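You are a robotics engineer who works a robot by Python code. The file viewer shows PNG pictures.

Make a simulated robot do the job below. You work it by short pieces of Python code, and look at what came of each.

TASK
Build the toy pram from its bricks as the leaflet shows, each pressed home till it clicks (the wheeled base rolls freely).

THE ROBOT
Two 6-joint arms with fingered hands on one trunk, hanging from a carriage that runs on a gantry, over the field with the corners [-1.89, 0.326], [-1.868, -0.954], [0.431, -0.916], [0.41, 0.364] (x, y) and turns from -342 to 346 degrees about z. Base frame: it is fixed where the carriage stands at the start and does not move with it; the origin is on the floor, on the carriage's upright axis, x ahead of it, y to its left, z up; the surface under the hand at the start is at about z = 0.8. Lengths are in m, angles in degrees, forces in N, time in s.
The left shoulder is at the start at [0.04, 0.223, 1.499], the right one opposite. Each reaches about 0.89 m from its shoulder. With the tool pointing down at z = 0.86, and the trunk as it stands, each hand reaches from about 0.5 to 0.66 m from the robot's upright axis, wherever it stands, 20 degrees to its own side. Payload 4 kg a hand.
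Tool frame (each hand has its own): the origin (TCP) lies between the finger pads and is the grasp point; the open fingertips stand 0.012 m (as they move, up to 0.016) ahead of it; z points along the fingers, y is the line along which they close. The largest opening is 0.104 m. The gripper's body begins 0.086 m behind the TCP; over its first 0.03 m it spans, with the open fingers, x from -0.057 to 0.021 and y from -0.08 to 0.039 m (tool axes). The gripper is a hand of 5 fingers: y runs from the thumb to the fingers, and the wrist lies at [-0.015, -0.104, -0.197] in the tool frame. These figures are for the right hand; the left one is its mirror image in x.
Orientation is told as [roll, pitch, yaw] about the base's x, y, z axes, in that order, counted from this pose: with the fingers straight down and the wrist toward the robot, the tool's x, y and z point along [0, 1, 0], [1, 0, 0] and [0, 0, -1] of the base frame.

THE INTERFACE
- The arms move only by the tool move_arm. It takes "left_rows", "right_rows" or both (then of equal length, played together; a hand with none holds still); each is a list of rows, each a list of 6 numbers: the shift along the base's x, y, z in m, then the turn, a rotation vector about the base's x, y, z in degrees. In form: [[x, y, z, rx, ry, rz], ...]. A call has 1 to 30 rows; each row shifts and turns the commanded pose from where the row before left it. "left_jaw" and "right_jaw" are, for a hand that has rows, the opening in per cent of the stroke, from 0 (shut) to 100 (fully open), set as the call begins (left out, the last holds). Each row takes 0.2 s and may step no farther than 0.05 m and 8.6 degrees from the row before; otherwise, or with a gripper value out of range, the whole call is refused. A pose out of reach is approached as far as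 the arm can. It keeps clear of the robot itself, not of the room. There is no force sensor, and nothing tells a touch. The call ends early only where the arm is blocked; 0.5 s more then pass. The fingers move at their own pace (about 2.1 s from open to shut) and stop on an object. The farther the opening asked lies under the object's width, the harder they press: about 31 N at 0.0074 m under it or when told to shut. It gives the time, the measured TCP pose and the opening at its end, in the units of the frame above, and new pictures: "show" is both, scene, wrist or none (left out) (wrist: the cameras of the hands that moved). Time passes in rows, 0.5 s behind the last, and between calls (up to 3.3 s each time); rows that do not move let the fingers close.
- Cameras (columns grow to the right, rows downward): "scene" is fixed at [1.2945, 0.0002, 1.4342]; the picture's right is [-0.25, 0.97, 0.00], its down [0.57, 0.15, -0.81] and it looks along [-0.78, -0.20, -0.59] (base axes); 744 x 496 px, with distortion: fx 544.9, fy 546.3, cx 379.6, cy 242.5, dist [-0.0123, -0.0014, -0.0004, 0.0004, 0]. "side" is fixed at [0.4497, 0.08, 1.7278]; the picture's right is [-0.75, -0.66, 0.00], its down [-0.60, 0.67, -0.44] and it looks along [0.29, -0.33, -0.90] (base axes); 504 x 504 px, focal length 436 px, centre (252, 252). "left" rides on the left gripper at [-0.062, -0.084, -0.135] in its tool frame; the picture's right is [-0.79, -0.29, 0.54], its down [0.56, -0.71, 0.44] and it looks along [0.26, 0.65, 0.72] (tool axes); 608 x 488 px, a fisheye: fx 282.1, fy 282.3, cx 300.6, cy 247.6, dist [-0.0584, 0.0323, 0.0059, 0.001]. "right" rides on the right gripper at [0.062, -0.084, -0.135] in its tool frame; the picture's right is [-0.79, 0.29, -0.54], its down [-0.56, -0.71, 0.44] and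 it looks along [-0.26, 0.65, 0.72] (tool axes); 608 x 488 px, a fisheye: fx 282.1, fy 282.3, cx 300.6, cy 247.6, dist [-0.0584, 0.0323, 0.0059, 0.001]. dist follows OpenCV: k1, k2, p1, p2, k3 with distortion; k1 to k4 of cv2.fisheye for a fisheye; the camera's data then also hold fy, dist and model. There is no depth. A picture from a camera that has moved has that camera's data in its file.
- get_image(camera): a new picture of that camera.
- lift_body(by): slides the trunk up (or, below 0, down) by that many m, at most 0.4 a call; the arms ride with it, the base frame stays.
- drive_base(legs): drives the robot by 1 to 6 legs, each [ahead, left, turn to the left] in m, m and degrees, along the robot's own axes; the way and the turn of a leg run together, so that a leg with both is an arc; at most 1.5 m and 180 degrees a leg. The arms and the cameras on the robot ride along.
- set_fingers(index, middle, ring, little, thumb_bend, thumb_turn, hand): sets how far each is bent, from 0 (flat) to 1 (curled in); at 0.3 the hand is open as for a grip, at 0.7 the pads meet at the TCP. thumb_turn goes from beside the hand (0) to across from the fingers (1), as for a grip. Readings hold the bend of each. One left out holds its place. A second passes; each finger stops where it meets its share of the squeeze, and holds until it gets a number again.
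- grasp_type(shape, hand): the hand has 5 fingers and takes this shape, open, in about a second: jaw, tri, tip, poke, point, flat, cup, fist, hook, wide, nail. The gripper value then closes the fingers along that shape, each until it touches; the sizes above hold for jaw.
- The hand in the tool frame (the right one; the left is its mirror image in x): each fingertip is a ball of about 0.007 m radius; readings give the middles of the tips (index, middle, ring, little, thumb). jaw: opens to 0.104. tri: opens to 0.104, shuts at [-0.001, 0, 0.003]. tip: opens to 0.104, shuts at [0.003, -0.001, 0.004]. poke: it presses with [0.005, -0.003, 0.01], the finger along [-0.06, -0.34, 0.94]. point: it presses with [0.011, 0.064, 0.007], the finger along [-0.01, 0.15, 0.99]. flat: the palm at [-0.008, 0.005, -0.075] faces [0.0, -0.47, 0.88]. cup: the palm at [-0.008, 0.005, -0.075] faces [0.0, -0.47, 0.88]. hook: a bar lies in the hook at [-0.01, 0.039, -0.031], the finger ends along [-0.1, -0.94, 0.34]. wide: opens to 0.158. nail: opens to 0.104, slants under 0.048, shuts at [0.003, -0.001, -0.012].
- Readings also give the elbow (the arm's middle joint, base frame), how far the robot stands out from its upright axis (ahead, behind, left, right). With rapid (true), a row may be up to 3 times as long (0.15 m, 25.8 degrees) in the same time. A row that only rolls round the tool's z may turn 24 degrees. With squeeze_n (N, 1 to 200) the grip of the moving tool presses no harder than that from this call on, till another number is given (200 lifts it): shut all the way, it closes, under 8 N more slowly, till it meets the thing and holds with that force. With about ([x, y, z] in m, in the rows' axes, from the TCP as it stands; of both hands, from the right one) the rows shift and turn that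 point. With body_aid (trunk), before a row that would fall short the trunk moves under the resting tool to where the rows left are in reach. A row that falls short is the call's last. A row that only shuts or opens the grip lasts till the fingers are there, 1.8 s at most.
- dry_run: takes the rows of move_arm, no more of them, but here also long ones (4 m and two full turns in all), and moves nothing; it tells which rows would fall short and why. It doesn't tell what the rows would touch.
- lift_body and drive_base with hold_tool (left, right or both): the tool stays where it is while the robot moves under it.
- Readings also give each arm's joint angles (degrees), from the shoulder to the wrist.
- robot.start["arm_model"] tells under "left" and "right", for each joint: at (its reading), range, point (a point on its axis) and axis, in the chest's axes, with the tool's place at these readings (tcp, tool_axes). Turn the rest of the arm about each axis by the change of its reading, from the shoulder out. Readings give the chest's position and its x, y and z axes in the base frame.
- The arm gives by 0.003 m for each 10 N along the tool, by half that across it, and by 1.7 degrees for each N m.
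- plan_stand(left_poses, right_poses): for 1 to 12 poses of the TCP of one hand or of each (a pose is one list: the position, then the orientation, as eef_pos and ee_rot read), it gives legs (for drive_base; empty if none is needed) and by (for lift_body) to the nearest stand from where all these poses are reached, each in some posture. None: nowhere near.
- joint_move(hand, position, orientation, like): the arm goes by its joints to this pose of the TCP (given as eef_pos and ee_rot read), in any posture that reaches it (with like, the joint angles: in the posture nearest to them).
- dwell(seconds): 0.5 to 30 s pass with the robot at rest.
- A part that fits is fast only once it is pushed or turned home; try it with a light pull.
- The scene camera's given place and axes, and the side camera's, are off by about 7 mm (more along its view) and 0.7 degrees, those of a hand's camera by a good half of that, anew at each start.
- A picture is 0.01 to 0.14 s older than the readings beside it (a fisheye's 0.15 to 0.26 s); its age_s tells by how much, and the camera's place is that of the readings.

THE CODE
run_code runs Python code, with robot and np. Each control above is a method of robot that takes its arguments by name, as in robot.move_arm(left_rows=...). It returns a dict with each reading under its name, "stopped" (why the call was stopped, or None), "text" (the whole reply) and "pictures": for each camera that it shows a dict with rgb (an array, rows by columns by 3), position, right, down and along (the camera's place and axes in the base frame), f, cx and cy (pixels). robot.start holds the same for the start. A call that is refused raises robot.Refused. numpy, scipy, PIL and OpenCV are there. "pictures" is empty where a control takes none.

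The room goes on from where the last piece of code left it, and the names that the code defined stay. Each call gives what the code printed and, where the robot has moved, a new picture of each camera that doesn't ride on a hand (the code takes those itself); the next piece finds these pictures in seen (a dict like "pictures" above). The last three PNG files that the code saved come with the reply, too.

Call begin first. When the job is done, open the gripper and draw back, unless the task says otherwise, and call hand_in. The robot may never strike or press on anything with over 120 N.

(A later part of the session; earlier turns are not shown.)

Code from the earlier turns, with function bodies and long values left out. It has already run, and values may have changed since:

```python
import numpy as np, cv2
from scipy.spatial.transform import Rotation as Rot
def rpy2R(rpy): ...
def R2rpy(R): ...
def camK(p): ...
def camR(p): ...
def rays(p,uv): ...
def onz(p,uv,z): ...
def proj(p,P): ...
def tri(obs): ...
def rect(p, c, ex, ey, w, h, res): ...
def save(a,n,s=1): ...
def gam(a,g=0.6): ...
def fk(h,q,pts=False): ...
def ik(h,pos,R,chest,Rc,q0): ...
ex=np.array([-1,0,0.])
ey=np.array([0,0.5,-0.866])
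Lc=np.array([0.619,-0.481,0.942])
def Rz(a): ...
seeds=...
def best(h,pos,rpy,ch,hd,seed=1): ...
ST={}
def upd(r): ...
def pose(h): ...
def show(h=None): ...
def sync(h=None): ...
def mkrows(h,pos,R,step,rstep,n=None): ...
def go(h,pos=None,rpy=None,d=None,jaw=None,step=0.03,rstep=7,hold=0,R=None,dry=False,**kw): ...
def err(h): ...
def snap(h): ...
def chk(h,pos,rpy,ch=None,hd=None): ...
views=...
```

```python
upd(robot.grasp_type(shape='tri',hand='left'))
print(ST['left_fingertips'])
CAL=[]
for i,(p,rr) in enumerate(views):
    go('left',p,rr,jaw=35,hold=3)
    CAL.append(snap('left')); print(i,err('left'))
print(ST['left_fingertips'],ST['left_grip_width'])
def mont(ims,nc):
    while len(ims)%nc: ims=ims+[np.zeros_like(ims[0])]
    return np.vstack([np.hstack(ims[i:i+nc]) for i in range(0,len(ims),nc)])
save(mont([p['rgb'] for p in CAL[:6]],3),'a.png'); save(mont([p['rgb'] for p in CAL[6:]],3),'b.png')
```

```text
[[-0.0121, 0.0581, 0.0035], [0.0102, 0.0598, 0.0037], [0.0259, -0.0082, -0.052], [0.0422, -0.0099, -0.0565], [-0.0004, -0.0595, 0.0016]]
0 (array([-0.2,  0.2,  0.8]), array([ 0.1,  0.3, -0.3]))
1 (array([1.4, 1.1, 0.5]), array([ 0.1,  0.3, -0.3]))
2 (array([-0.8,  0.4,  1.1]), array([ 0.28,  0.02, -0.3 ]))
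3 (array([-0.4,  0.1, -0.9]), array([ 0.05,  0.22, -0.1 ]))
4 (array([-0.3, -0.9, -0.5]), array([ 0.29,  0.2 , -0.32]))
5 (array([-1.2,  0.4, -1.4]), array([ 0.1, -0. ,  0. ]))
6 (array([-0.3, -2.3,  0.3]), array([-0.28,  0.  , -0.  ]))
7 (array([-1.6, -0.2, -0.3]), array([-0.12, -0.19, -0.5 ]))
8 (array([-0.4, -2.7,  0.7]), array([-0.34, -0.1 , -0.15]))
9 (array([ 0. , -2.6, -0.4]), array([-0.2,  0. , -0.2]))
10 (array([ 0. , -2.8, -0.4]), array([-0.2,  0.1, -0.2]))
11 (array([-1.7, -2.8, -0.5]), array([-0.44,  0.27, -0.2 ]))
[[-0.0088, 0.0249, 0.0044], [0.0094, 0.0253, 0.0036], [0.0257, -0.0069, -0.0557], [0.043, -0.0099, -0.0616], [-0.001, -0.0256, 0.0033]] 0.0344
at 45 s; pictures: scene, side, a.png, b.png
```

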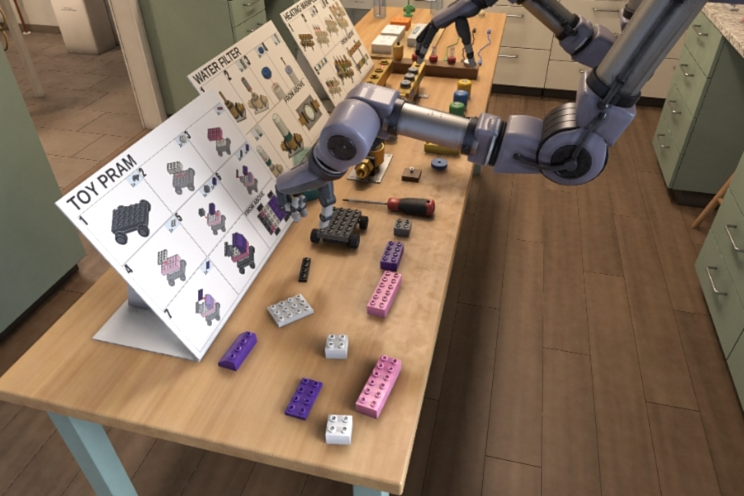

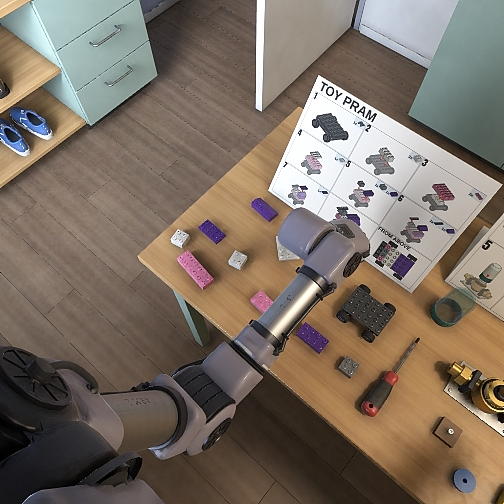

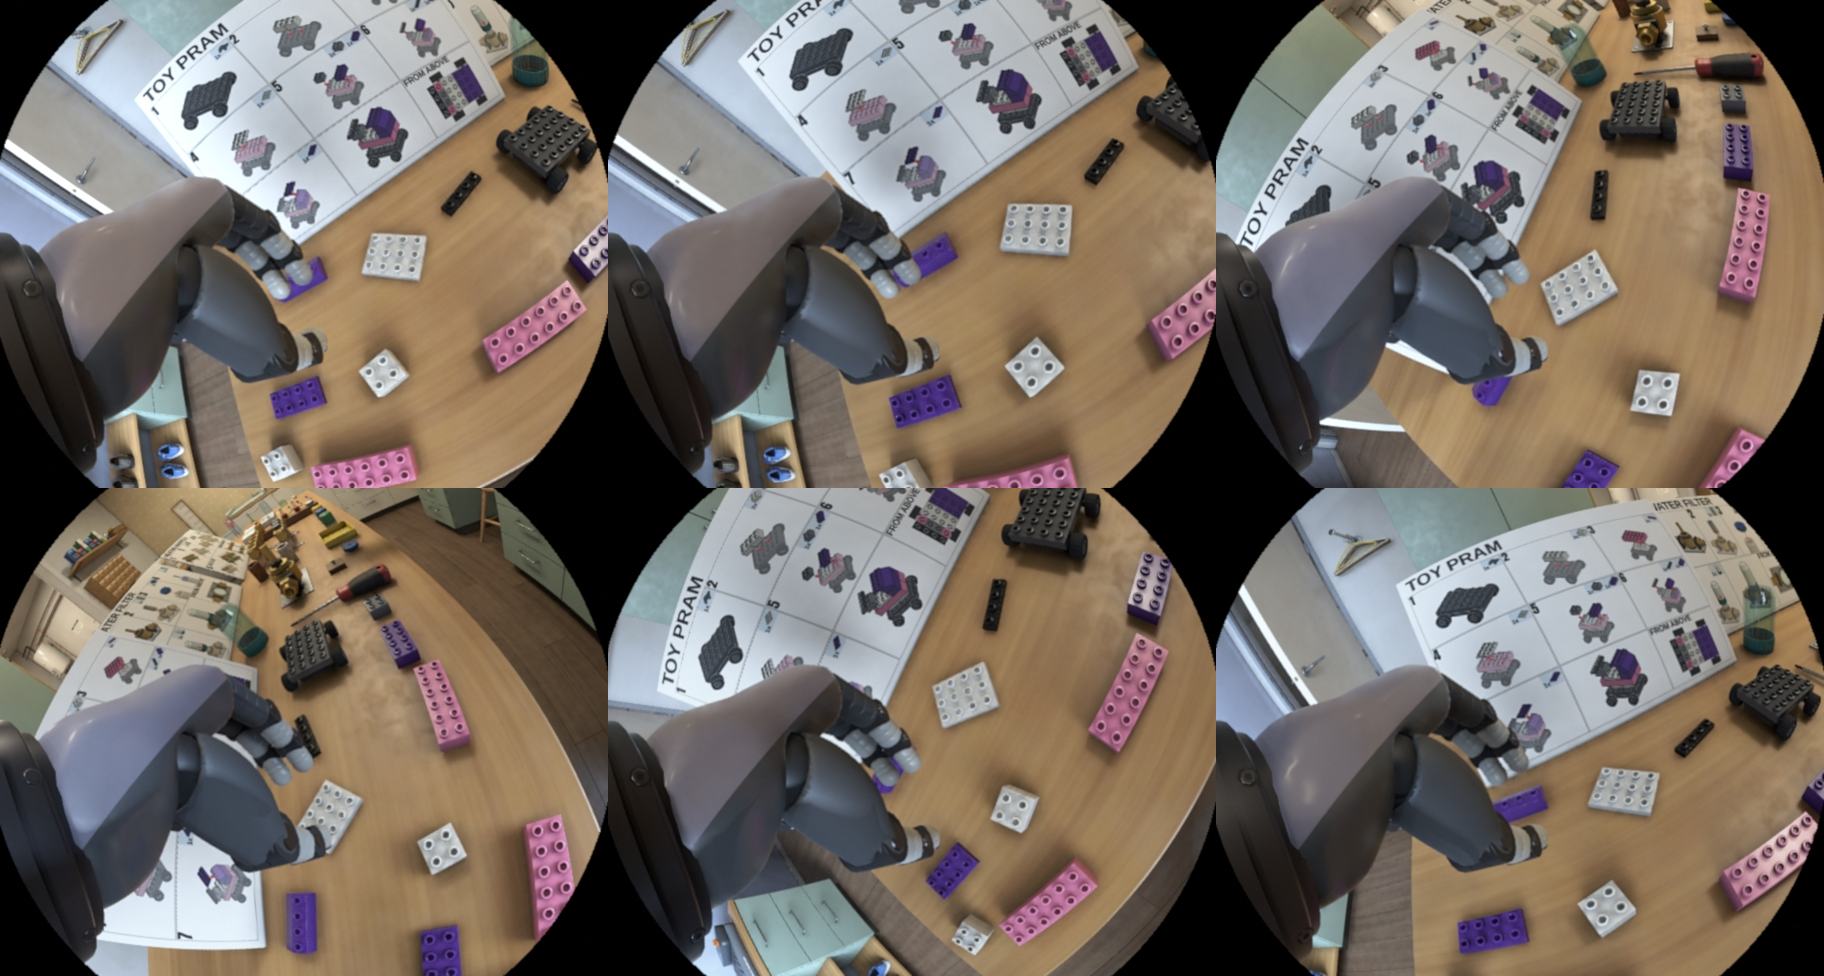

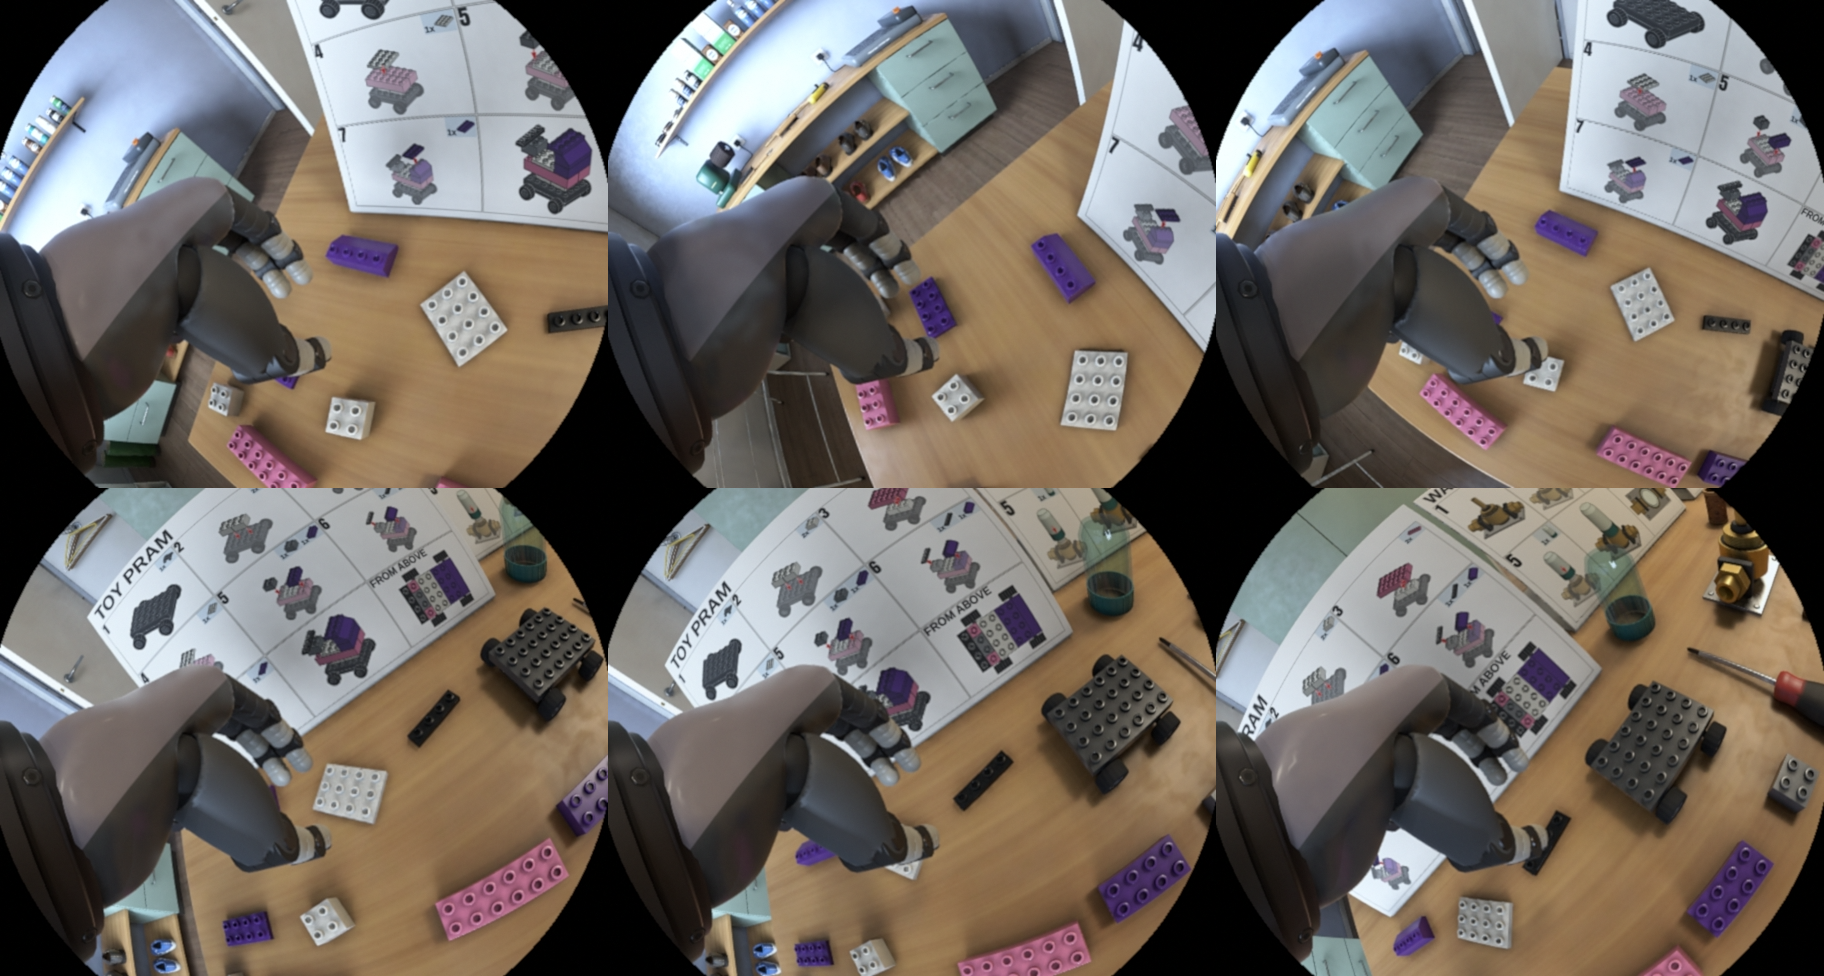

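```python
src5 = r'''
from scipy import ndimage as ndi
def handmask(h):
    m=np.zeros((488,608),np.uint8); cv2.circle(m,(301,248),298,255,-1); m[:3]=0; m[-3:]=0
    poly=np.array([[0,220],[60,225],[180,170],[235,172],[300,225],[320,280],[300,305],[335,335],[335,375],[240,392],[185,350],[125,410],[100,488],[0,488]])
    if h=='right': poly[:,0]=601-poly[:,0]
    cv2.fillPoly(m,[poly],0); return m
def gray(a): return cv2.cvtColor(a,cv2.COLOR_RGB2GRAY).astype(np.float32)
def rectm(p,c,ex,ey,w,h,res):
    q=dict(p); q['rgb']=handmask(p['cam']) if p.get('cam') in('left','right') else np.full(p['rgb'].shape[:2],255,np.uint8)
    return rect(q,c,ex,ey,w,h,res)>250
def subpix(r):
    _,mx,_,(x,y)=cv2.minMaxLoc(r)
    if x==0 or y==0 or x==r.shape[1]-1 or y==r.shape[0]-1: return None,0
    dx=.5*(r[y,x-1]-r[y,x+1])/(r[y,x-1]-2*r[y,x]+r[y,x+1]); dy=.5*(r[y-1,x]-r[y+1,x])/(r[y-1,x]-2*r[y,x]+r[y+1,x])
    return np.array([x+dx,y+dy]),mx
OFF={'left':np.zeros(6),'right':np.zeros(6),'scene':np.zeros(6),'side':np.zeros(6)}
def corr(p,off=None,extra=None):
    o=OFF[p['cam']] if off is None else off
    if extra is not None: o=o+extra
    R=camR(p); q=dict(p); q['position']=np.array(p['position'])+R@o[:3]
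    R2=R@Rot.from_rotvec(o[3:6]).as_matrix(); q['right'],q['down'],q['along']=R2.T; return q
def leafobs(ref,views,Lc,ex,ey,srch=24):
    res=0.0005; W,H=0.42,0.30; hs=20
    G=gray(rect(ref,Lc,ex,ey,W,H,res)); M=rectm(ref,Lc,ex,ey,W,H,res)
    Me=cv2.erode(M.astype(np.uint8),np.ones((2*hs+3,2*hs+3),np.uint8),borderValue=0); Me[:hs+srch+1]=0;Me[-hs-srch-1:]=0;Me[:,:hs+srch+1]=0;Me[:,-hs-srch-1:]=0
    pts=cv2.goodFeaturesToTrack(cv2.GaussianBlur(G,(0,0),1.5),70,0.03,30,mask=Me,blockSize=21).reshape(-1,2).astype(int)
    ny,nx=G.shape; to3=lambda u:Lc+(u[0]-nx/2)*res*ex+(u[1]-ny/2)*res*ey
    obs=[]
    for i,v in enumerate(views):
        g=gray(rect(v,Lc,ex,ey,W,H,res)); m=rectm(v,Lc,ex,ey,W,H,res)
        for j,(x,y) in enumerate(pts):
            if not m[y-hs-5:y+hs+6,x-hs-5:x+hs+6].all(): continue
            P=to3((x,y)); d=np.array(v['position'])-P; n=np.cross(ex,ey)
            if abs(d@n)/np.linalg.norm(d)<0.55: continue
            r=cv2.matchTemplate(g[y-hs-srch:y+hs+srch+1,x-hs-srch:x+hs+srch+1],G[y-hs:y+hs+1,x-hs:x+hs+1],cv2.TM_CCOEFF_NORMED)
            s,mx=subpix(r)
            if mx>0.88: obs.append((i,j,proj(v,to3(np.array([x,y])+s-srch))[0]))
    return np.array([to3(u) for u in pts]),obs
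'''
open('lib5.py','w').write(src5); exec(src5)
LP,lobs=leafobs(CAL[0],CAL,Lc,ex,ey)
print(len(LP),len(lobs),np.bincount([o[0] for o in lobs]))
def BA(views,P0,obs,sp=0.0003,sr=0.0012,off0=None,fixP=False):
    nv=len(views); used=sorted(set(o[1] for o in obs)); 
    vi=np.array([o[0] for o in obs]); pj=np.array([o[1] for o in obs]); uv=np.array([o[2] for o in obs])
    def f(x):
        off=x[:6]*1e-3; E=x[6:6+6*nv].reshape(nv,6)*1e-3; P=P0+x[6+6*nv:].reshape(-1,3)*1e-3
        r=np.zeros((len(obs),2))
        for i in range(nv):
            s=vi==i
            if s.any(): r[s]=proj(corr(views[i],off,E[i]),P[pj[s]])-uv[s]
        return np.r_[r.ravel()/0.3,(E[:,:3]/sp).ravel(),(E[:,3:]/sr).ravel(),off[:3]/0.005,off[3:]/0.008,(P-P0).ravel()/(1e-5 if fixP else 0.05)]
    from scipy.sparse import lil_matrix
    n=6+6*nv+3*len(P0); m=2*len(obs)+6*nv+6+3*len(P0); S=lil_matrix((m,n),dtype=int)
    for k in range(len(obs)):
        S[2*k:2*k+2,:6]=1; S[2*k:2*k+2,6+6*vi[k]:12+6*vi[k]]=1; S[2*k:2*k+2,6+6*nv+3*pj[k]:9+6*nv+3*pj[k]]=1
    b=2*len(obs)
    for i in range(nv):
        for a in range(3): S[b+3*i+a,6+6*i+a]=1; S[b+3*nv+3*i+a,9+6*i+a]=1
    for a in range(6): S[b+6*nv+a,a]=1
    for a in range(3*len(P0)): S[b+6*nv+6+a,6+6*nv+a]=1
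    from scipy.optimize._numdiff import approx_derivative,group_columns
    S=S.tocsr(); g=group_columns(S); x=np.zeros(n)
    for it in range(8):
        r=f(x); J=approx_derivative(f,x,method='2-point',abs_step=1e-3,sparsity=(S,g)).toarray()
        w=np.ones(m)
        if it>1: w[:b]=1/np.sqrt(1+(r[:b]/2)**2)
        Hs=(J*w[:,None]).T@(J*w[:,None]); x=x-np.linalg.solve(Hs,(J*w[:,None]).T@(r*w))
    r=f(x)[:b].reshape(-1,2)*0.3
    print('rms px',np.sqrt((r**2).mean()).round(3),'med',np.median(np.abs(r)).round(3),'off',x[:6].round(2),'sd',np.sqrt(np.diag(np.linalg.inv(Hs))[:6]).round(2))
    return x[:6]*1e-3,x[6:6+6*nv].reshape(nv,6)*1e-3,P0+x[6+6*nv:].reshape(-1,3)*1e-3,r
off,E,LP1,r=BA(CAL,LP,lobs); print((E*1e3).round(2))
```

```text
70 443 [70 50 39  1 50 69 16  3 30 62 44  9]
rms px 0.057 med 0.031 off [-0.68 -1.87  3.42  2.42 12.62 -4.13] sd [0.45 0.43 0.63 1.26 1.12 1.44]
[[-0.11 -0.2  -0.28  1.78  0.7  -1.57]
 [ 0.43  0.12  0.57 -2.34  1.05 -0.55]
 [ 0.32  0.02  0.05 -0.13  1.76  0.4 ]
 [-0.14  0.18 -0.17 -1.17 -0.84  0.07]
 [ 0.08 -0.07 -0.13  0.74 -0.13  1.77]
 [-0.18 -0.06  0.22 -0.13 -0.61 -0.96]
 [-0.33  0.12 -0.47  0.7  -0.21  0.07]
 [-0.13  0.11  0.2  -0.42 -0.91  0.27]
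 [ 0.08 -0.28 -0.07  1.26  0.32 -0.26]
 [ 0.11 -0.   -0.    0.08 -0.88  1.41]
 [-0.07 -0.02  0.03 -0.14  0.23 -1.49]
 [-0.05  0.05  0.07 -0.18 -0.2   0.75]]
at 45 s; pictures: none, as the robot has not moved
```

```python
OFF['left']=off
c=LP1.mean(0); u,s,vt=np.linalg.svd(LP1-c); print(c,vt[2],s)
def crop(p,P,half,s):
    u=proj(corr(p),P)[0]; x,y=int(u[0]),int(u[1]); a=np.pad(p['rgb'],((100,100),(100,100),(0,0)))[y+100-half:y+100+half,x+100-half:x+100+half]
    return cv2.resize(a,None,fx=s,fy=s,interpolation=cv2.INTER_CUBIC)
ims=[crop(CAL[1],[0.753,-0.21,0.825],45,6),crop(CAL[6],[0.753,-0.21,0.825],45,6),crop(CAL[6],[0.689,-0.313,0.815],45,6),
     gam(crop(CAL[10],[0.586,-0.328,0.815],45,6)),gam(crop(CAL[7],[0.796,-0.351,0.82],45,6)),gam(crop(CAL[2],[0.46,-0.298,0.83],45,6))]
save(mont(ims,3),'a.png')
ims=[gam(crop(CAL[11],[0.46,-0.298,0.83],80,5)),gam(crop(CAL[9],[0.46,-0.298,0.83],80,5))]
save(mont(ims,2),'b.png')
```

```text
[ 0.63886495 -0.48615857  0.93051112] [-0.00750639  0.86577428  0.5003784 ] [0.92475722 0.50043542 0.00197106]
at 45 s; pictures: a.png, b.png
```

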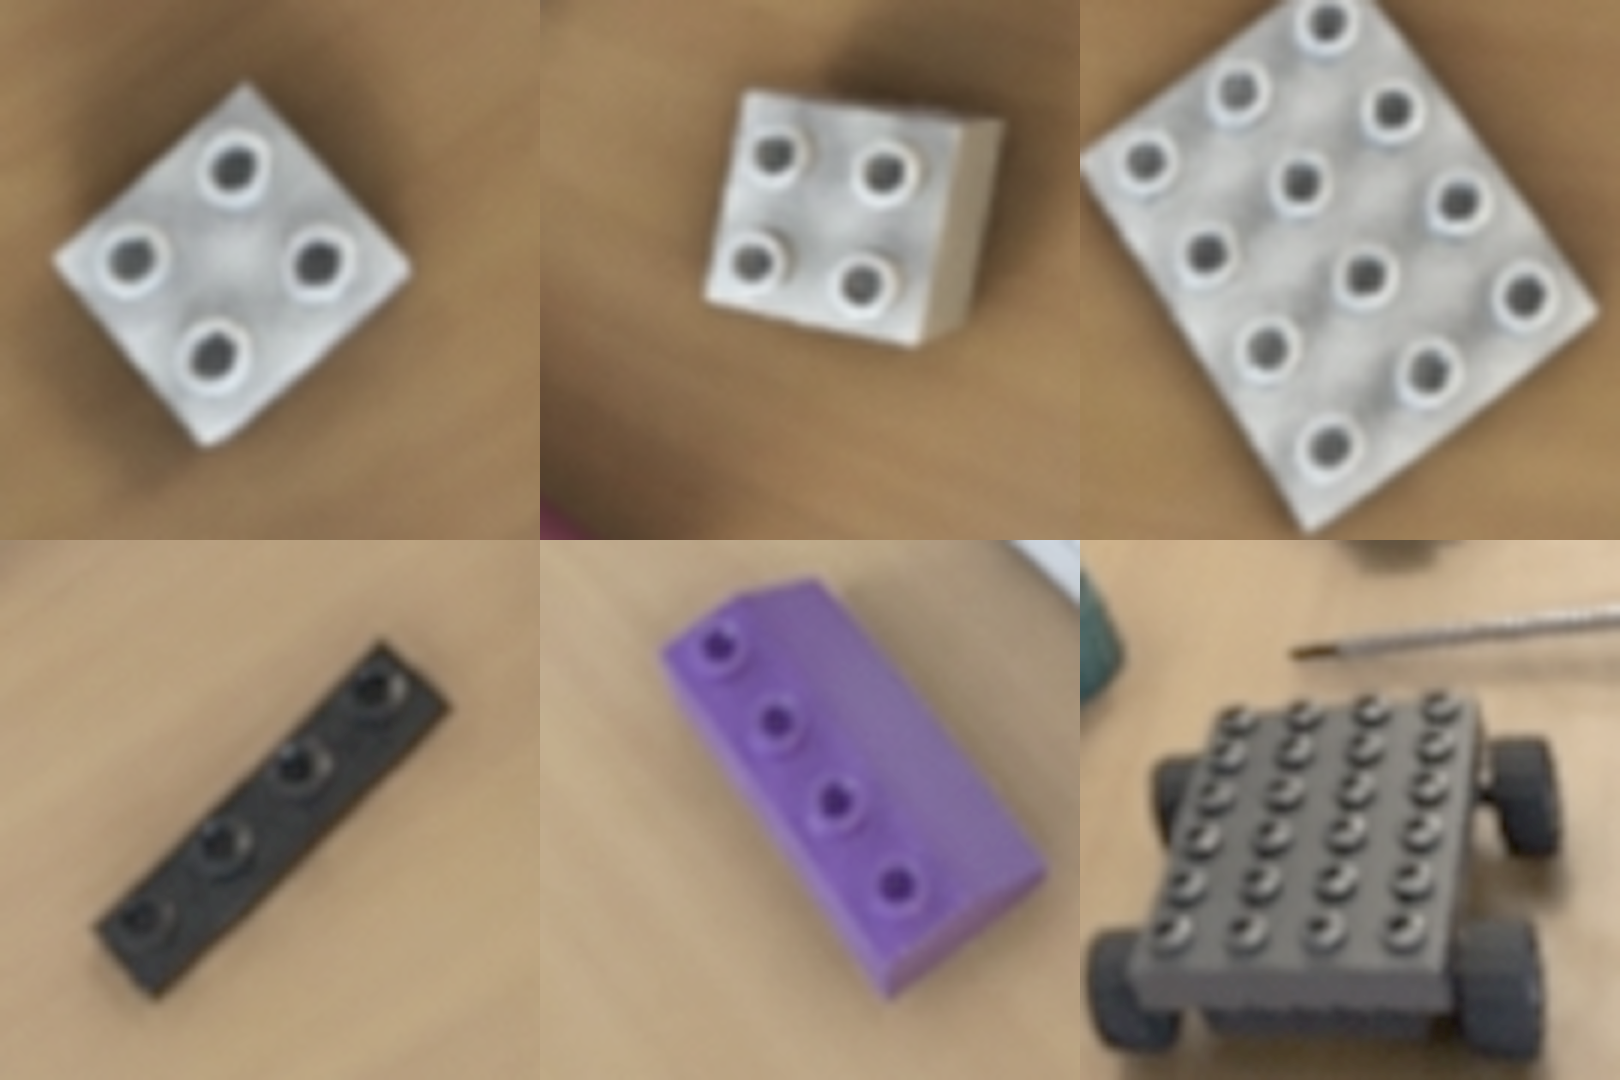

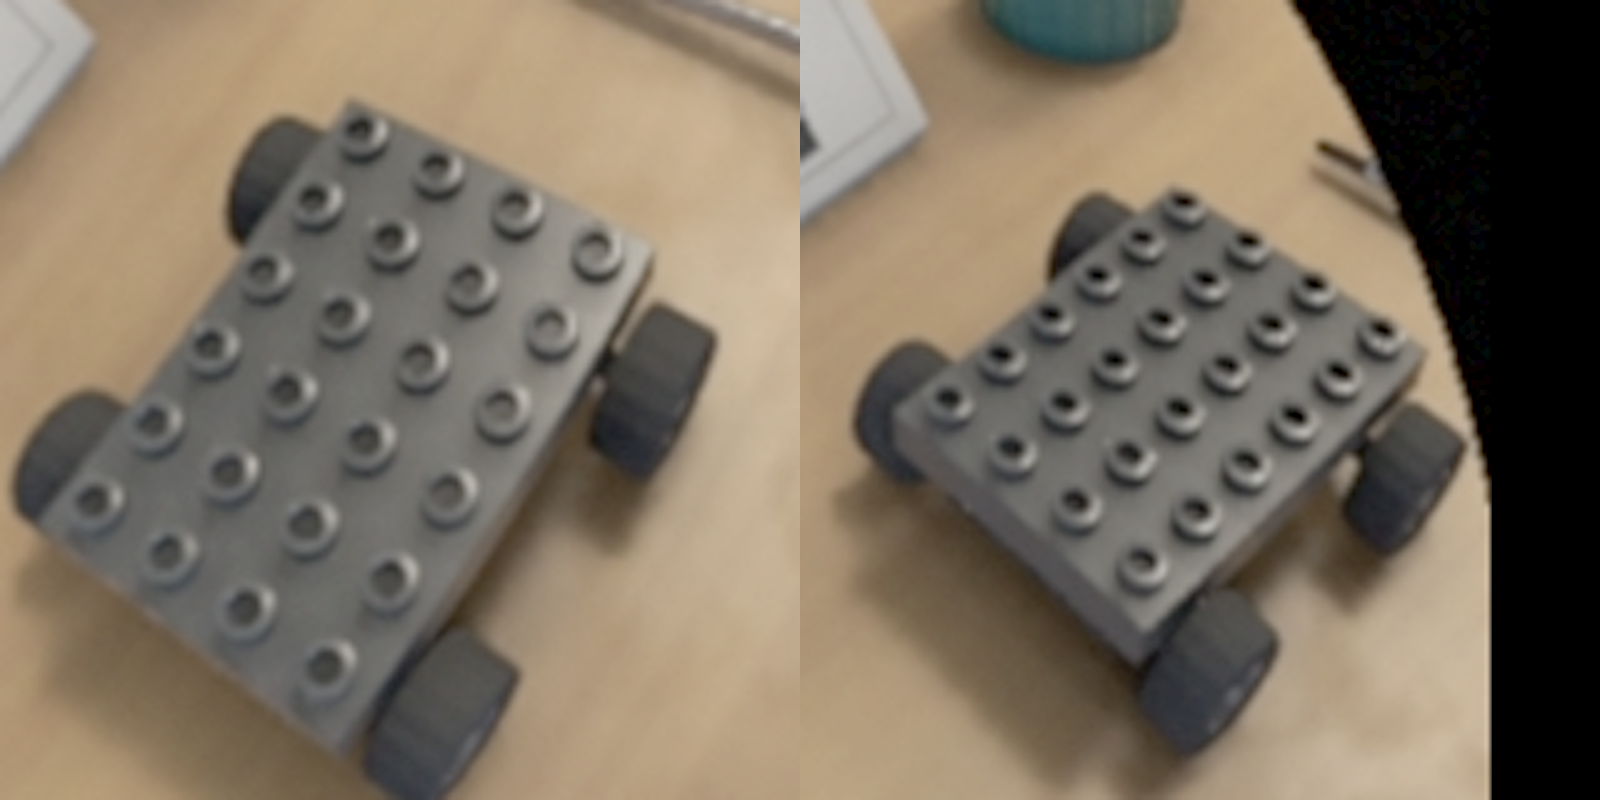

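```python
src6 = r'''
GEO=dict(pitch=0.016,ro=0.0047,ri=0.0028,hs=0.004,gap=0.0001)
# part frame: origin at the middle of the top face, x along nx, z up
def cast(o,d,part,G):
    nx,ny,H=part['nx'],part['ny'],part['H']; s=G['pitch']; a=nx*s/2-G['gap']; b=ny*s/2-G['gap']
    pl=[((0,0,1),0),((1,0,0),a),((-1,0,0),a),((0,1,0),b),((0,-1,0),b),((0,0,-1),H)]
    if part.get('slope'): # slope falls toward -y from y=0
        k=part.get('drop',0.015)/b; n=np.array([0,-k,1.]); pl.append((n/np.linalg.norm(n),0))
    N=np.array([q[0] for q in pl],np.float32); C=np.array([q[1] for q in pl],np.float32)
    dn=d@N.T; dn[np.abs(dn)<1e-9]=1e-9; t=(C-N@o)/dn
    tin=np.where(dn<0,t,-1e9); tout=np.where(dn>0,t,1e9).min(1); f=tin.argmax(1); tb=tin.max(1)
    hit=(tb<tout)&(tb>0); lab=np.where(hit,f+1,0); tb=np.where(hit,tb,1e9)
    nrm=np.zeros((len(d),2),np.float32)
    dz=np.minimum(d[:,2],-1e-6); t1=(G['hs']-o[2])/dz; t0=(0-o[2])/dz
    for tt in (t0,t1):
        P=o[:2]+d[:,:2]*tt[:,None]
        cx=(np.clip(np.round(P[:,0]/s+(nx-1)/2),0,nx-1)-(nx-1)/2)*s
        cy=(np.clip(np.round(P[:,1]/s+(ny-1)/2),ny-1 if part.get('slope') else 0,ny-1)-(ny-1)/2)*s
        q=o[:2]+d[:,:2]*t1[:,None]-np.c_[cx,cy]; r2=(q**2).sum(1)
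        top=(r2<G['ro']**2)&(t1<tb); hole=top&(r2<G['ri']**2)
        lab[top]=8; lab[hole]=9; tb=np.where(top,t1,tb); nrm[hole]=q[hole]/G['ri']
        A=(d[:,:2]**2).sum(1)+1e-12; B=(q*d[:,:2]).sum(1); D=B*B-A*(r2-G['ro']**2)
        ts=(-B-np.sqrt(np.maximum(D,0)))/A
        sd_=(D>0)&(ts>0)&(t1+ts<t0)&(t1+ts<tb)&~top
        lab[sd_]=10; tb=np.where(sd_,t1+ts,tb); nrm[sd_]=(q+d[:,:2]*ts[:,None])[sd_]/G['ro']
    return lab,nrm,tb
def corners(part,G=GEO):
    a=part['nx']*G['pitch']/2;b=part['ny']*G['pitch']/2
    return np.array([[x,y,z] for x in(-a,a) for y in(-b,b) for z in(-part['H'],G['hs'])])
class View:
    def __init__(s,p,part,T,mask=None,occ=(),ss=3,sig=0.8,pad=8,studs_only=False):
        s.p=p; s.ss=ss; s.sig=sig; s.ok=False
        uv=proj(p,corners(part)@T[1].T+T[0]); Hh,Ww=p['rgb'].shape[:2]
        x0,y0=np.maximum(np.floor(uv.min(0))-pad,0).astype(int); x1,y1=np.minimum(np.ceil(uv.max(0))+pad,[Ww-1,Hh-1]).astype(int)
        if x1-x0<12 or y1-y0<12: return
        s.box=(x0,y0,x1,y1); s.w=x1-x0; s.h=y1-y0
        U,V=np.meshgrid(x0+(np.arange(s.w*ss)+.5)/ss-.5,y0+(np.arange(s.h*ss)+.5)/ss-.5)
        s.d=rays(p,np.c_[U.ravel(),V.ravel()]).astype(np.float32); s.o=np.array(p['position'],float)
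        s.img=p['rgb'][y0:y1,x0:x1].astype(np.float32)
        if mask is None: mask=handmask(p['cam']) if p['cam'] in('left','right') else np.full((Hh,Ww),255,np.uint8)
        s.mask=mask[y0:y1,x0:x1]>0
        lab,_,tb=s.labels(part,T,GEO,True)
        for op,oT in occ:
            l2,_,t2=s.labels(op,oT,GEO,True); m=((l2>0)&(t2<tb-1e-4)&(cv2.dilate((lab>0).astype(np.uint8),np.ones((9,9),np.uint8))>0)&((lab>0)|(t2<tb[lab>0].mean() if (lab>0).any() else True)))
            s.mask&=~(cv2.dilate(cv2.resize(m.astype(np.float32),(s.w,s.h),interpolation=cv2.INTER_AREA),np.ones((3,3),np.uint8))>0.05)
        fg=cv2.resize((lab>0).astype(np.float32),(s.w,s.h),interpolation=cv2.INTER_AREA)>0.5
        s.vis=(fg&s.mask).sum()/max(fg.sum(),1); s.ok=(fg&s.mask).sum()>150
        s.studs_only=studs_only
        X,Y=np.meshgrid(np.linspace(-1,1,s.w),np.linspace(-1,1,s.h)); s.X=X.astype(np.float32); s.Y=Y.astype(np.float32)
    def labels(s,part,T,G,raw=False):
        o=(T[1].T@(s.o-T[0])).astype(np.float32); d=s.d@T[1].astype(np.float32)
        lab,n,tb=cast(o,d,part,G); sh=(s.h*s.ss,s.w*s.ss)
        return lab.reshape(sh),n.reshape(sh+(2,)),tb.reshape(sh)
    def basis(s,part,T,G):
        lab,n,_=s.labels(part,T,G)
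        dn=lambda a:cv2.GaussianBlur(cv2.resize(a.astype(np.float32),(s.w,s.h),interpolation=cv2.INTER_AREA),(0,0),s.sig)
        B=[]; X,Y=s.X,s.Y
        for l in range(11):
            if l==6: continue
            m=lab==l; a=dn(m); B+=[a,a*X,a*Y]
            if l in(0,1): B+=[a*X*X,a*X*Y,a*Y*Y]
            if l==0: B+=[a*X**3,a*X*X*Y,a*X*Y*Y,a*Y**3]
            if l in(9,10): B+=[dn(m*n[...,0]),dn(m*n[...,1])]
        s.lab=lab
        return np.stack(B,-1)
def mv(T,x): return (T[0]+x[:3],Rot.from_rotvec(x[3:6]).as_matrix()@T[1])
def fit(ps,part,T,free=(0,1,2,5),dims=(),masks=None,occ=(),iters=6,sigs=(2,1.3,0.85),verbose=False,minvis=0.3,studs_only=False,prior=None):
    part=dict(part); G=dict(GEO); T0=T
    for sig in sigs:
        Vs=[View(p,part,T,None if masks is None else masks[i],occ,ss=2 if sig>1.2 else 3,sig=sig,pad=10 if sig>1.5 else 6,studs_only=studs_only) for i,p in enumerate(ps)]
        Vs=[v for v in Vs if v.ok and v.vis>minvis]
        for v in Vs:
            if sig>0.9: v.img=cv2.GaussianBlur(v.img,(0,0),np.sqrt(sig**2-0.8**2))
        L=max(part['nx'],part['ny'])*0.008
        for it in range(iters):
            n=len(free)+len(dims); Hs=np.zeros((n,n)); g=np.zeros(n); rr=[]
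            for v in Vs:
                B=v.basis(part,T,G); fg=cv2.resize((v.lab>0).astype(np.float32),(v.w,v.h),interpolation=cv2.INTER_AREA)>0.5
                k=2*int(round(2*sig+1))+1
                if studs_only:
                    tp=cv2.resize(((v.lab==1)|(v.lab>=8)).astype(np.float32),(v.w,v.h),interpolation=cv2.INTER_AREA)>0.9
                    m=v.mask&(cv2.erode(tp.astype(np.uint8),np.ones((3,3),np.uint8))>0)
                else: m=v.mask&(cv2.dilate(fg.astype(np.uint8),np.ones((k,k),np.uint8))>0)
                A=B[m].astype(float); y=v.img[m].astype(float); w=np.ones(len(A))
                for _ in range(3):
                    AA=np.linalg.inv((A*w[:,None]).T@A+1e-3*np.eye(A.shape[1])); c=AA@((A*w[:,None]).T@y); r=y-A@c; e=np.linalg.norm(r,axis=1)
                    sc=2.5*np.median(e)+2; w=1/(1+(e/sc)**2)
                v.model=B@c; v.m=m; J=[]
                def pred(T_,part_,G_): return v.basis(part_,T_,G_)[m]@c
                for k in free:
                    x=np.zeros(6); h=0.00015*sig/0.85 if k<3 else 0.0002*sig/0.85/L; x[k]=h
                    J.append((pred(mv(T,x),part,G)-pred(mv(T,-x),part,G))/(2*h))
                for k in dims:
                    h=0.0002 if k!='pitch' else 0.00008; o=[]
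                    for sg in(1,-1):
                        p2=dict(part);G2=dict(G); (p2 if k in part else G2)[k]+=sg*h; o.append(pred(T,p2,G2))
                    J.append((o[0]-o[1])/(2*h))
                J=np.array([(j-A@(AA@((A*w[:,None]).T@j))).ravel() for j in J]).T
                W=np.repeat(w,3)/sc**2/6; Hs+=(J*W[:,None]).T@J; g+=(J*W[:,None]).T@r.ravel(); rr.append(np.median(e))
            if prior is not None:
                x0=np.r_[T[0]-T0[0],Rot.from_matrix(T[1]@T0[1].T).as_rotvec()]
                for i,k in enumerate(free): Hs[i,i]+=1/prior[k]**2; g[i]-=x0[k]/prior[k]**2
            dx=np.linalg.solve(Hs+1e-6*np.diag(np.diag(Hs))+1e-3*np.eye(n),g)*1.2
            x=np.zeros(6); x[list(free)]=dx[:len(free)]; T=mv(T,x)
            for k,dd in zip(dims,dx[len(free):]): (part if k in part else G)[k]+=dd
            if max(np.abs(x[:3]).max(),np.abs(x[3:]).max()*L,np.abs(dx[len(free):]).max() if dims else 0)<0.00003*sig: break
    sd=np.sqrt(np.diag(np.linalg.inv(Hs+1e-3*np.eye(n))))
    return dict(T=T,part=part,G=G,V=Vs,sd=sd,res=np.round(rr,1))
def Tz(x,y,z,a): return (np.array([x,y,z],float),Rot.from_euler('z',a,degrees=True).as_matrix())
def Ts(T): return f"{np.round(T[0]*1000,2)} {Rot.from_matrix(T[1]).as_euler('xyz',degrees=True).round(2)}"
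def fitpic(F,name,s=5,g=0.7,nmax=4):
    rows=[]
    for v in F['V'][:nmax]:
        x0,y0,x1,y1=v.box; a=v.p['rgb'][y0:y1,x0:x1]; b=np.clip(v.model,0,255).astype(np.uint8)*v.m[...,None]
        up=lambda z:gam(cv2.resize(z,None,fx=s,fy=s,interpolation=cv2.INTER_CUBIC),g)
        A=up(a); lab=cv2.resize(v.lab.astype(np.uint8),(A.shape[1],A.shape[0]),interpolation=cv2.INTER_NEAREST)
        e=(lab!=np.roll(lab,1,0))|(lab!=np.roll(lab,1,1)); A2=A.copy(); A2[e]=(0,255,0)
        rows.append(np.vstack([A2,up(b)]))
    h=max(r.shape[0] for r in rows); save(np.hstack([np.pad(r,((0,h-r.shape[0]),(0,4),(0,0))) for r in rows]),name)
'''
open('lib6.py','w').write(src6); exec(src6)
import time
CV=[corr(p,off,E[i]) for i,p in enumerate(CAL)]
t=time.time()
F=fit([CV[i] for i in (1,2,3,4,5,6,7,9)],dict(nx=2,ny=2,H=0.0192),Tz(0.755,-0.212,0.822,13),sigs=(3,2,1.3),iters=8)
print(Ts(F['T']),F['res'],time.time()-t)
F=fit([CV[i] for i in (1,2,3,4,5,6,7,9)],dict(nx=2,ny=2,H=0.0192),F['T'],dims=('H','pitch','ro','ri','hs','gap'),sigs=(0.85,),iters=8)
print(Ts(F['T']),F['res'],F['part'],F['G'],F['sd']*1e3,time.time()-t); fitpic(F,'a.png',nmax=6)
```

```text
[ 757.71 -214.81  816.91] [ 0.    0.   12.54] [6.3 9.7 6.6 4.2 6.4 8.  6.4 4.5] 23.32945728302002
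[ 757.74 -214.81  816.53] [ 0.    0.   12.49] [ 8.4 13.6  9.7  5.9  9.9 11.4  8.7  6.9] {'nx': 2, 'ny': 2, 'H': np.float64(0.01915153373967272)} {'pitch': np.float64(0.01607750760469156), 'ro': np.float64(0.004752980412618543), 'ri': np.float64(0.002772012710902005), 'hs': np.float64(0.004162091531968988), 'gap': np.float64(3.7511901551415296e-05)} [0.02740307 0.0260097  0.10407369 1.53348645 0.41793375 0.03008065
 0.06071427 0.03565117 0.15216347 0.04100019] 71.44464087486267
at 45 s; pictures: none, as the robot has not moved
```

View /workdir/runs/start0/a.png

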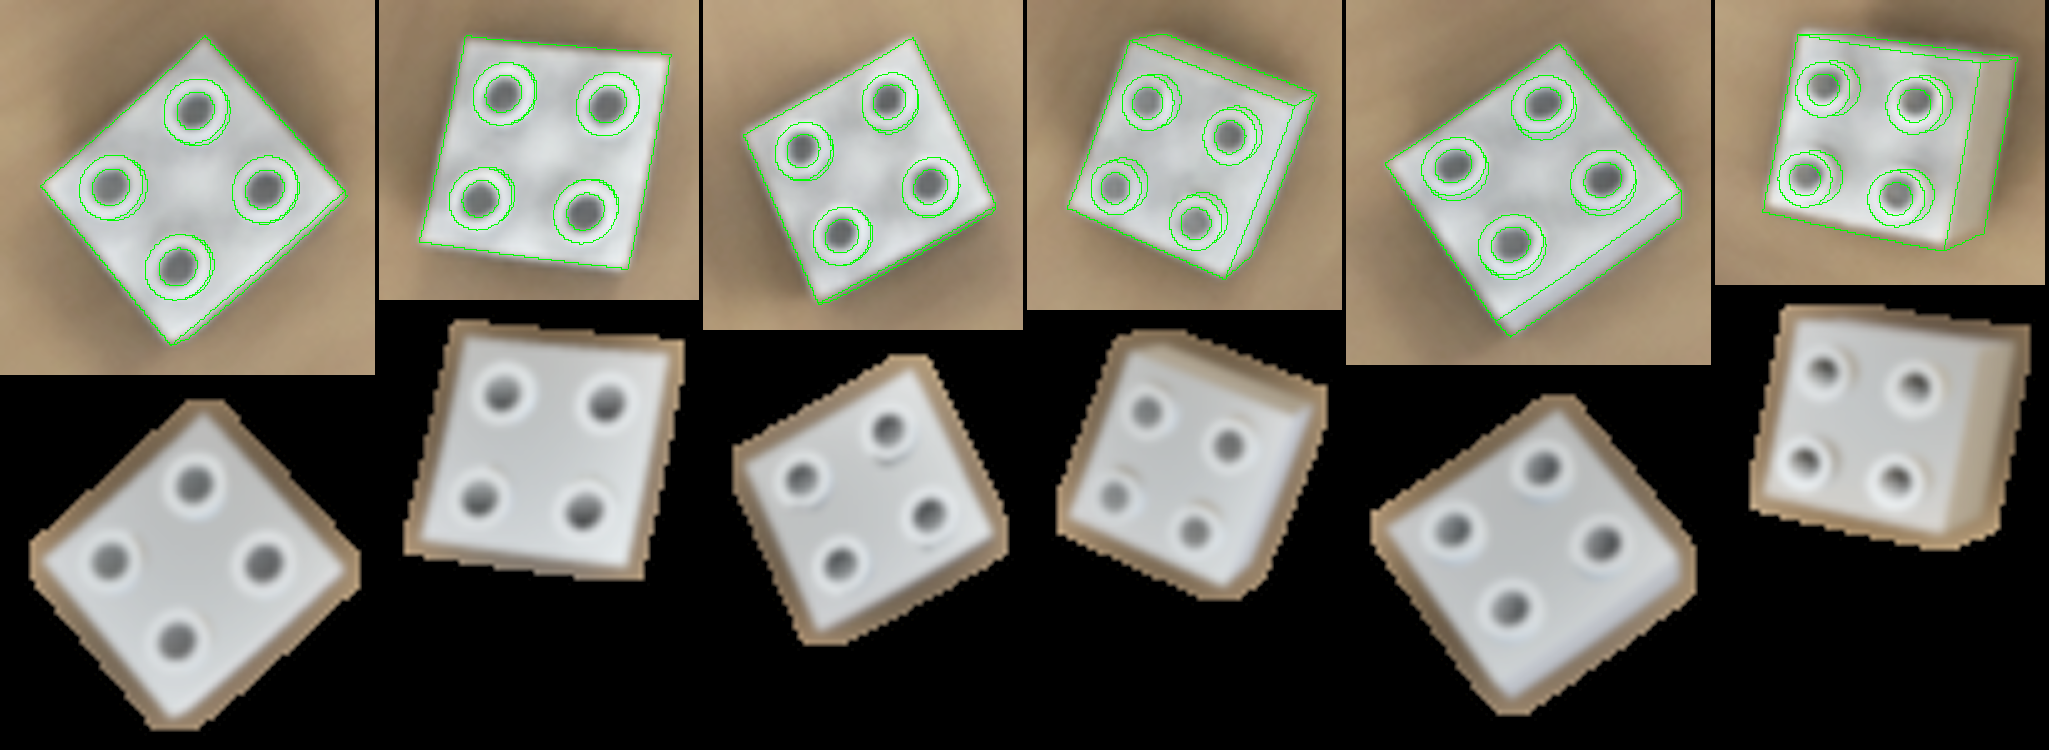

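```python
import os, shutil
print(os.cpu_count(), shutil.which('gcc'), shutil.which('cc'), shutil.which('g++'))
try:
    import numba; print('numba')
except Exception as e: print(e)
try:
    import threadpoolctl; print(threadpoolctl.threadpool_info())
except Exception as e: print(e)
print(cv2.getNumThreads(), {k:v for k,v in os.environ.items() if 'THREAD' in k})
v=F['V'][0]; t=time.time(); 
for i in range(10): v.labels(F['part'],F['T'],GEO)
print(v.w,v.h,(time.time()-t)/10); t=time.time()
for i in range(10): v.basis(F['part'],F['T'],GEO)
print((time.time()-t)/10)
```

```text
2 None None None
No module named 'numba'
No module named 'threadpoolctl'
1 {'OPENBLAS_NUM_THREADS': '1', 'OMP_NUM_THREADS': '1', 'OPENCV_FOR_THREADS_NUM': '1'}
75 75 0.03920235633850098
0.04574432373046875
at 45 s; pictures: none, as the robot has not moved
```

```python
src7 = r'''
GEO=dict(pitch=0.016,ro=0.00475,ri=0.0028,hs=0.0042,gap=0.00005)
def cast(o,d,part,G):
    f4=np.float32
    nx,ny,H=part['nx'],part['ny'],float(part['H']); s=float(G['pitch']); a=nx*s/2-float(G['gap']); b=ny*s/2-float(G['gap'])
    hs,ro,ri=float(G['hs']),float(G['ro']),float(G['ri'])
    dx,dy,dz=[np.ascontiguousarray(d[:,i])+f4(1e-9) for i in range(3)]; ox,oy,oz=map(float,o)
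    ix,iy,iz=1/dx,1/dy,1/dz
    ta,tb_=(a-ox)*ix,(-a-ox)*ix; xi=np.minimum(ta,tb_); tout=np.maximum(ta,tb_)
    ta,tb_=(b-oy)*iy,(-b-oy)*iy; yi=np.minimum(ta,tb_); tout=np.minimum(tout,np.maximum(ta,tb_))
    t0,tb_=(0-oz)*iz,(-H-oz)*iz; zi=np.minimum(t0,tb_); tout=np.minimum(tout,np.maximum(t0,tb_))
    tb=np.maximum(np.maximum(xi,yi),zi); lab=np.ones(len(dx),np.uint8)
    lab[xi==tb]=2 if ox>0 else 3; lab[yi==tb]=4 if oy>0 else 5
    if part.get('slope'):
        k=float(part.get('drop',0.015))/b; dn=dz-k*dy; t=-(oz-k*oy)/dn
        m=(dn<0)&(t>tb); lab[m]=7; tb=np.where(m,t,tb); tout=np.where(dn>0,np.minimum(t,tout),tout)
    miss=(tb>=tout)|(tb<=0); lab[miss]=0; tb[miss]=1e9
    nrm=np.zeros((len(dx),2),f4); t1=(hs-oz)*iz
    X1=ox+dx*t1; Y1=oy+dy*t1; X0=ox+dx*t0; Y0=oy+dy*t0
    for X,Y in ((X0,Y0),(X1,Y1)):
        cx=(np.clip(np.rint(X/s+(nx-1)/2),0,nx-1)-(nx-1)/2)*s
        cy=(np.clip(np.rint(Y/s+(ny-1)/2),ny-1 if part.get('slope') else 0,ny-1)-(ny-1)/2)*s
        qx=X1-cx; qy=Y1-cy; A=dx*dx+dy*dy; cr=qx*dy-qy*dx
        I=np.nonzero((cr*cr<ro*ro*A)&(dz<0))[0]
        qx,qy,A,ex_,ey_,T1=qx[I],qy[I],A[I],dx[I],dy[I],t1[I]; r2=qx*qx+qy*qy
        top=(r2<ro*ro)&(T1<tb[I]); hole=top&(r2<ri*ri)
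        B=qx*ex_+qy*ey_; ts=(-B-np.sqrt(np.maximum(B*B-A*(r2-ro*ro),0)))/A
        sd_=(ts>0)&(T1+ts<t0[I])&(T1+ts<tb[I])&~top
        J=I[top]; lab[J]=8; tb[J]=T1[top]
        J=I[hole]; lab[J]=9; nrm[J,0]=qx[hole]/ri; nrm[J,1]=qy[hole]/ri
        J=I[sd_]; lab[J]=10; tb[J]=(T1+ts)[sd_]; nrm[J,0]=(qx+ex_*ts)[sd_]/ro; nrm[J,1]=(qy+ey_*ts)[sd_]/ro
    return lab,nrm,tb
'''
open('lib7.py','w').write(src7); exec(src7)
t=time.time()
for i in range(10): v.basis(F['part'],F['T'],GEO)
print((time.time()-t)/10)
ZT=0.7974
PARTS={'w1':dict(nx=2,ny=2,H=0.0192),'w2':dict(nx=2,ny=2,H=0.0192),'grey':dict(nx=2,ny=2,H=0.0192),'pink1':dict(nx=6,ny=2,H=0.0192),'pink2':dict(nx=6,ny=2,H=0.0192),
'pbrick':dict(nx=4,ny=2,H=0.0192),'slope':dict(nx=4,ny=2,H=0.0192,slope=1,drop=0.015),'wplate':dict(nx=4,ny=3,H=0.0064),'pplate':dict(nx=4,ny=2,H=0.0064),'black':dict(nx=4,ny=1,H=0.0064),'base':dict(nx=6,ny=4,H=0.0096)}
POS={'w2':F['T']}
def top(p,c,w=0.16,res=0.0003,g=0.7):
    a=gam(rect(p,c,[1,0,0],[0,-1,0],w,w,res),g).copy(); n=a.shape[0]
    cv2.drawMarker(a,(n//2,n//2),(255,0,0),cv2.MARKER_CROSS,14,1); return a
ims=[top(CV[0],[0.895,-0.165,0.8166]),top(CV[8],[0.81,-0.133,0.8166]),top(CV[9],[0.623,-0.171,0.8166]),top(CV[1],[0.856,-0.229,0.804]),top(CV[6],[0.80,-0.355,0.8166]),top(CV[1],[0.692,-0.317,0.804]),
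top(CV[10],[0.59,-0.332,0.804]),top(CV[11],[0.517,-0.186,0.8166]),top(CV[11],[0.425,-0.187,0.8166]),top(CV[11],[0.464,-0.302,0.827])]
save(mont(ims,4),'a.png'); print(ims[0].shape)
```

```text
0.010649466514587402
(533, 533, 3)
at 45 s; pictures: none, as the robot has not moved
```

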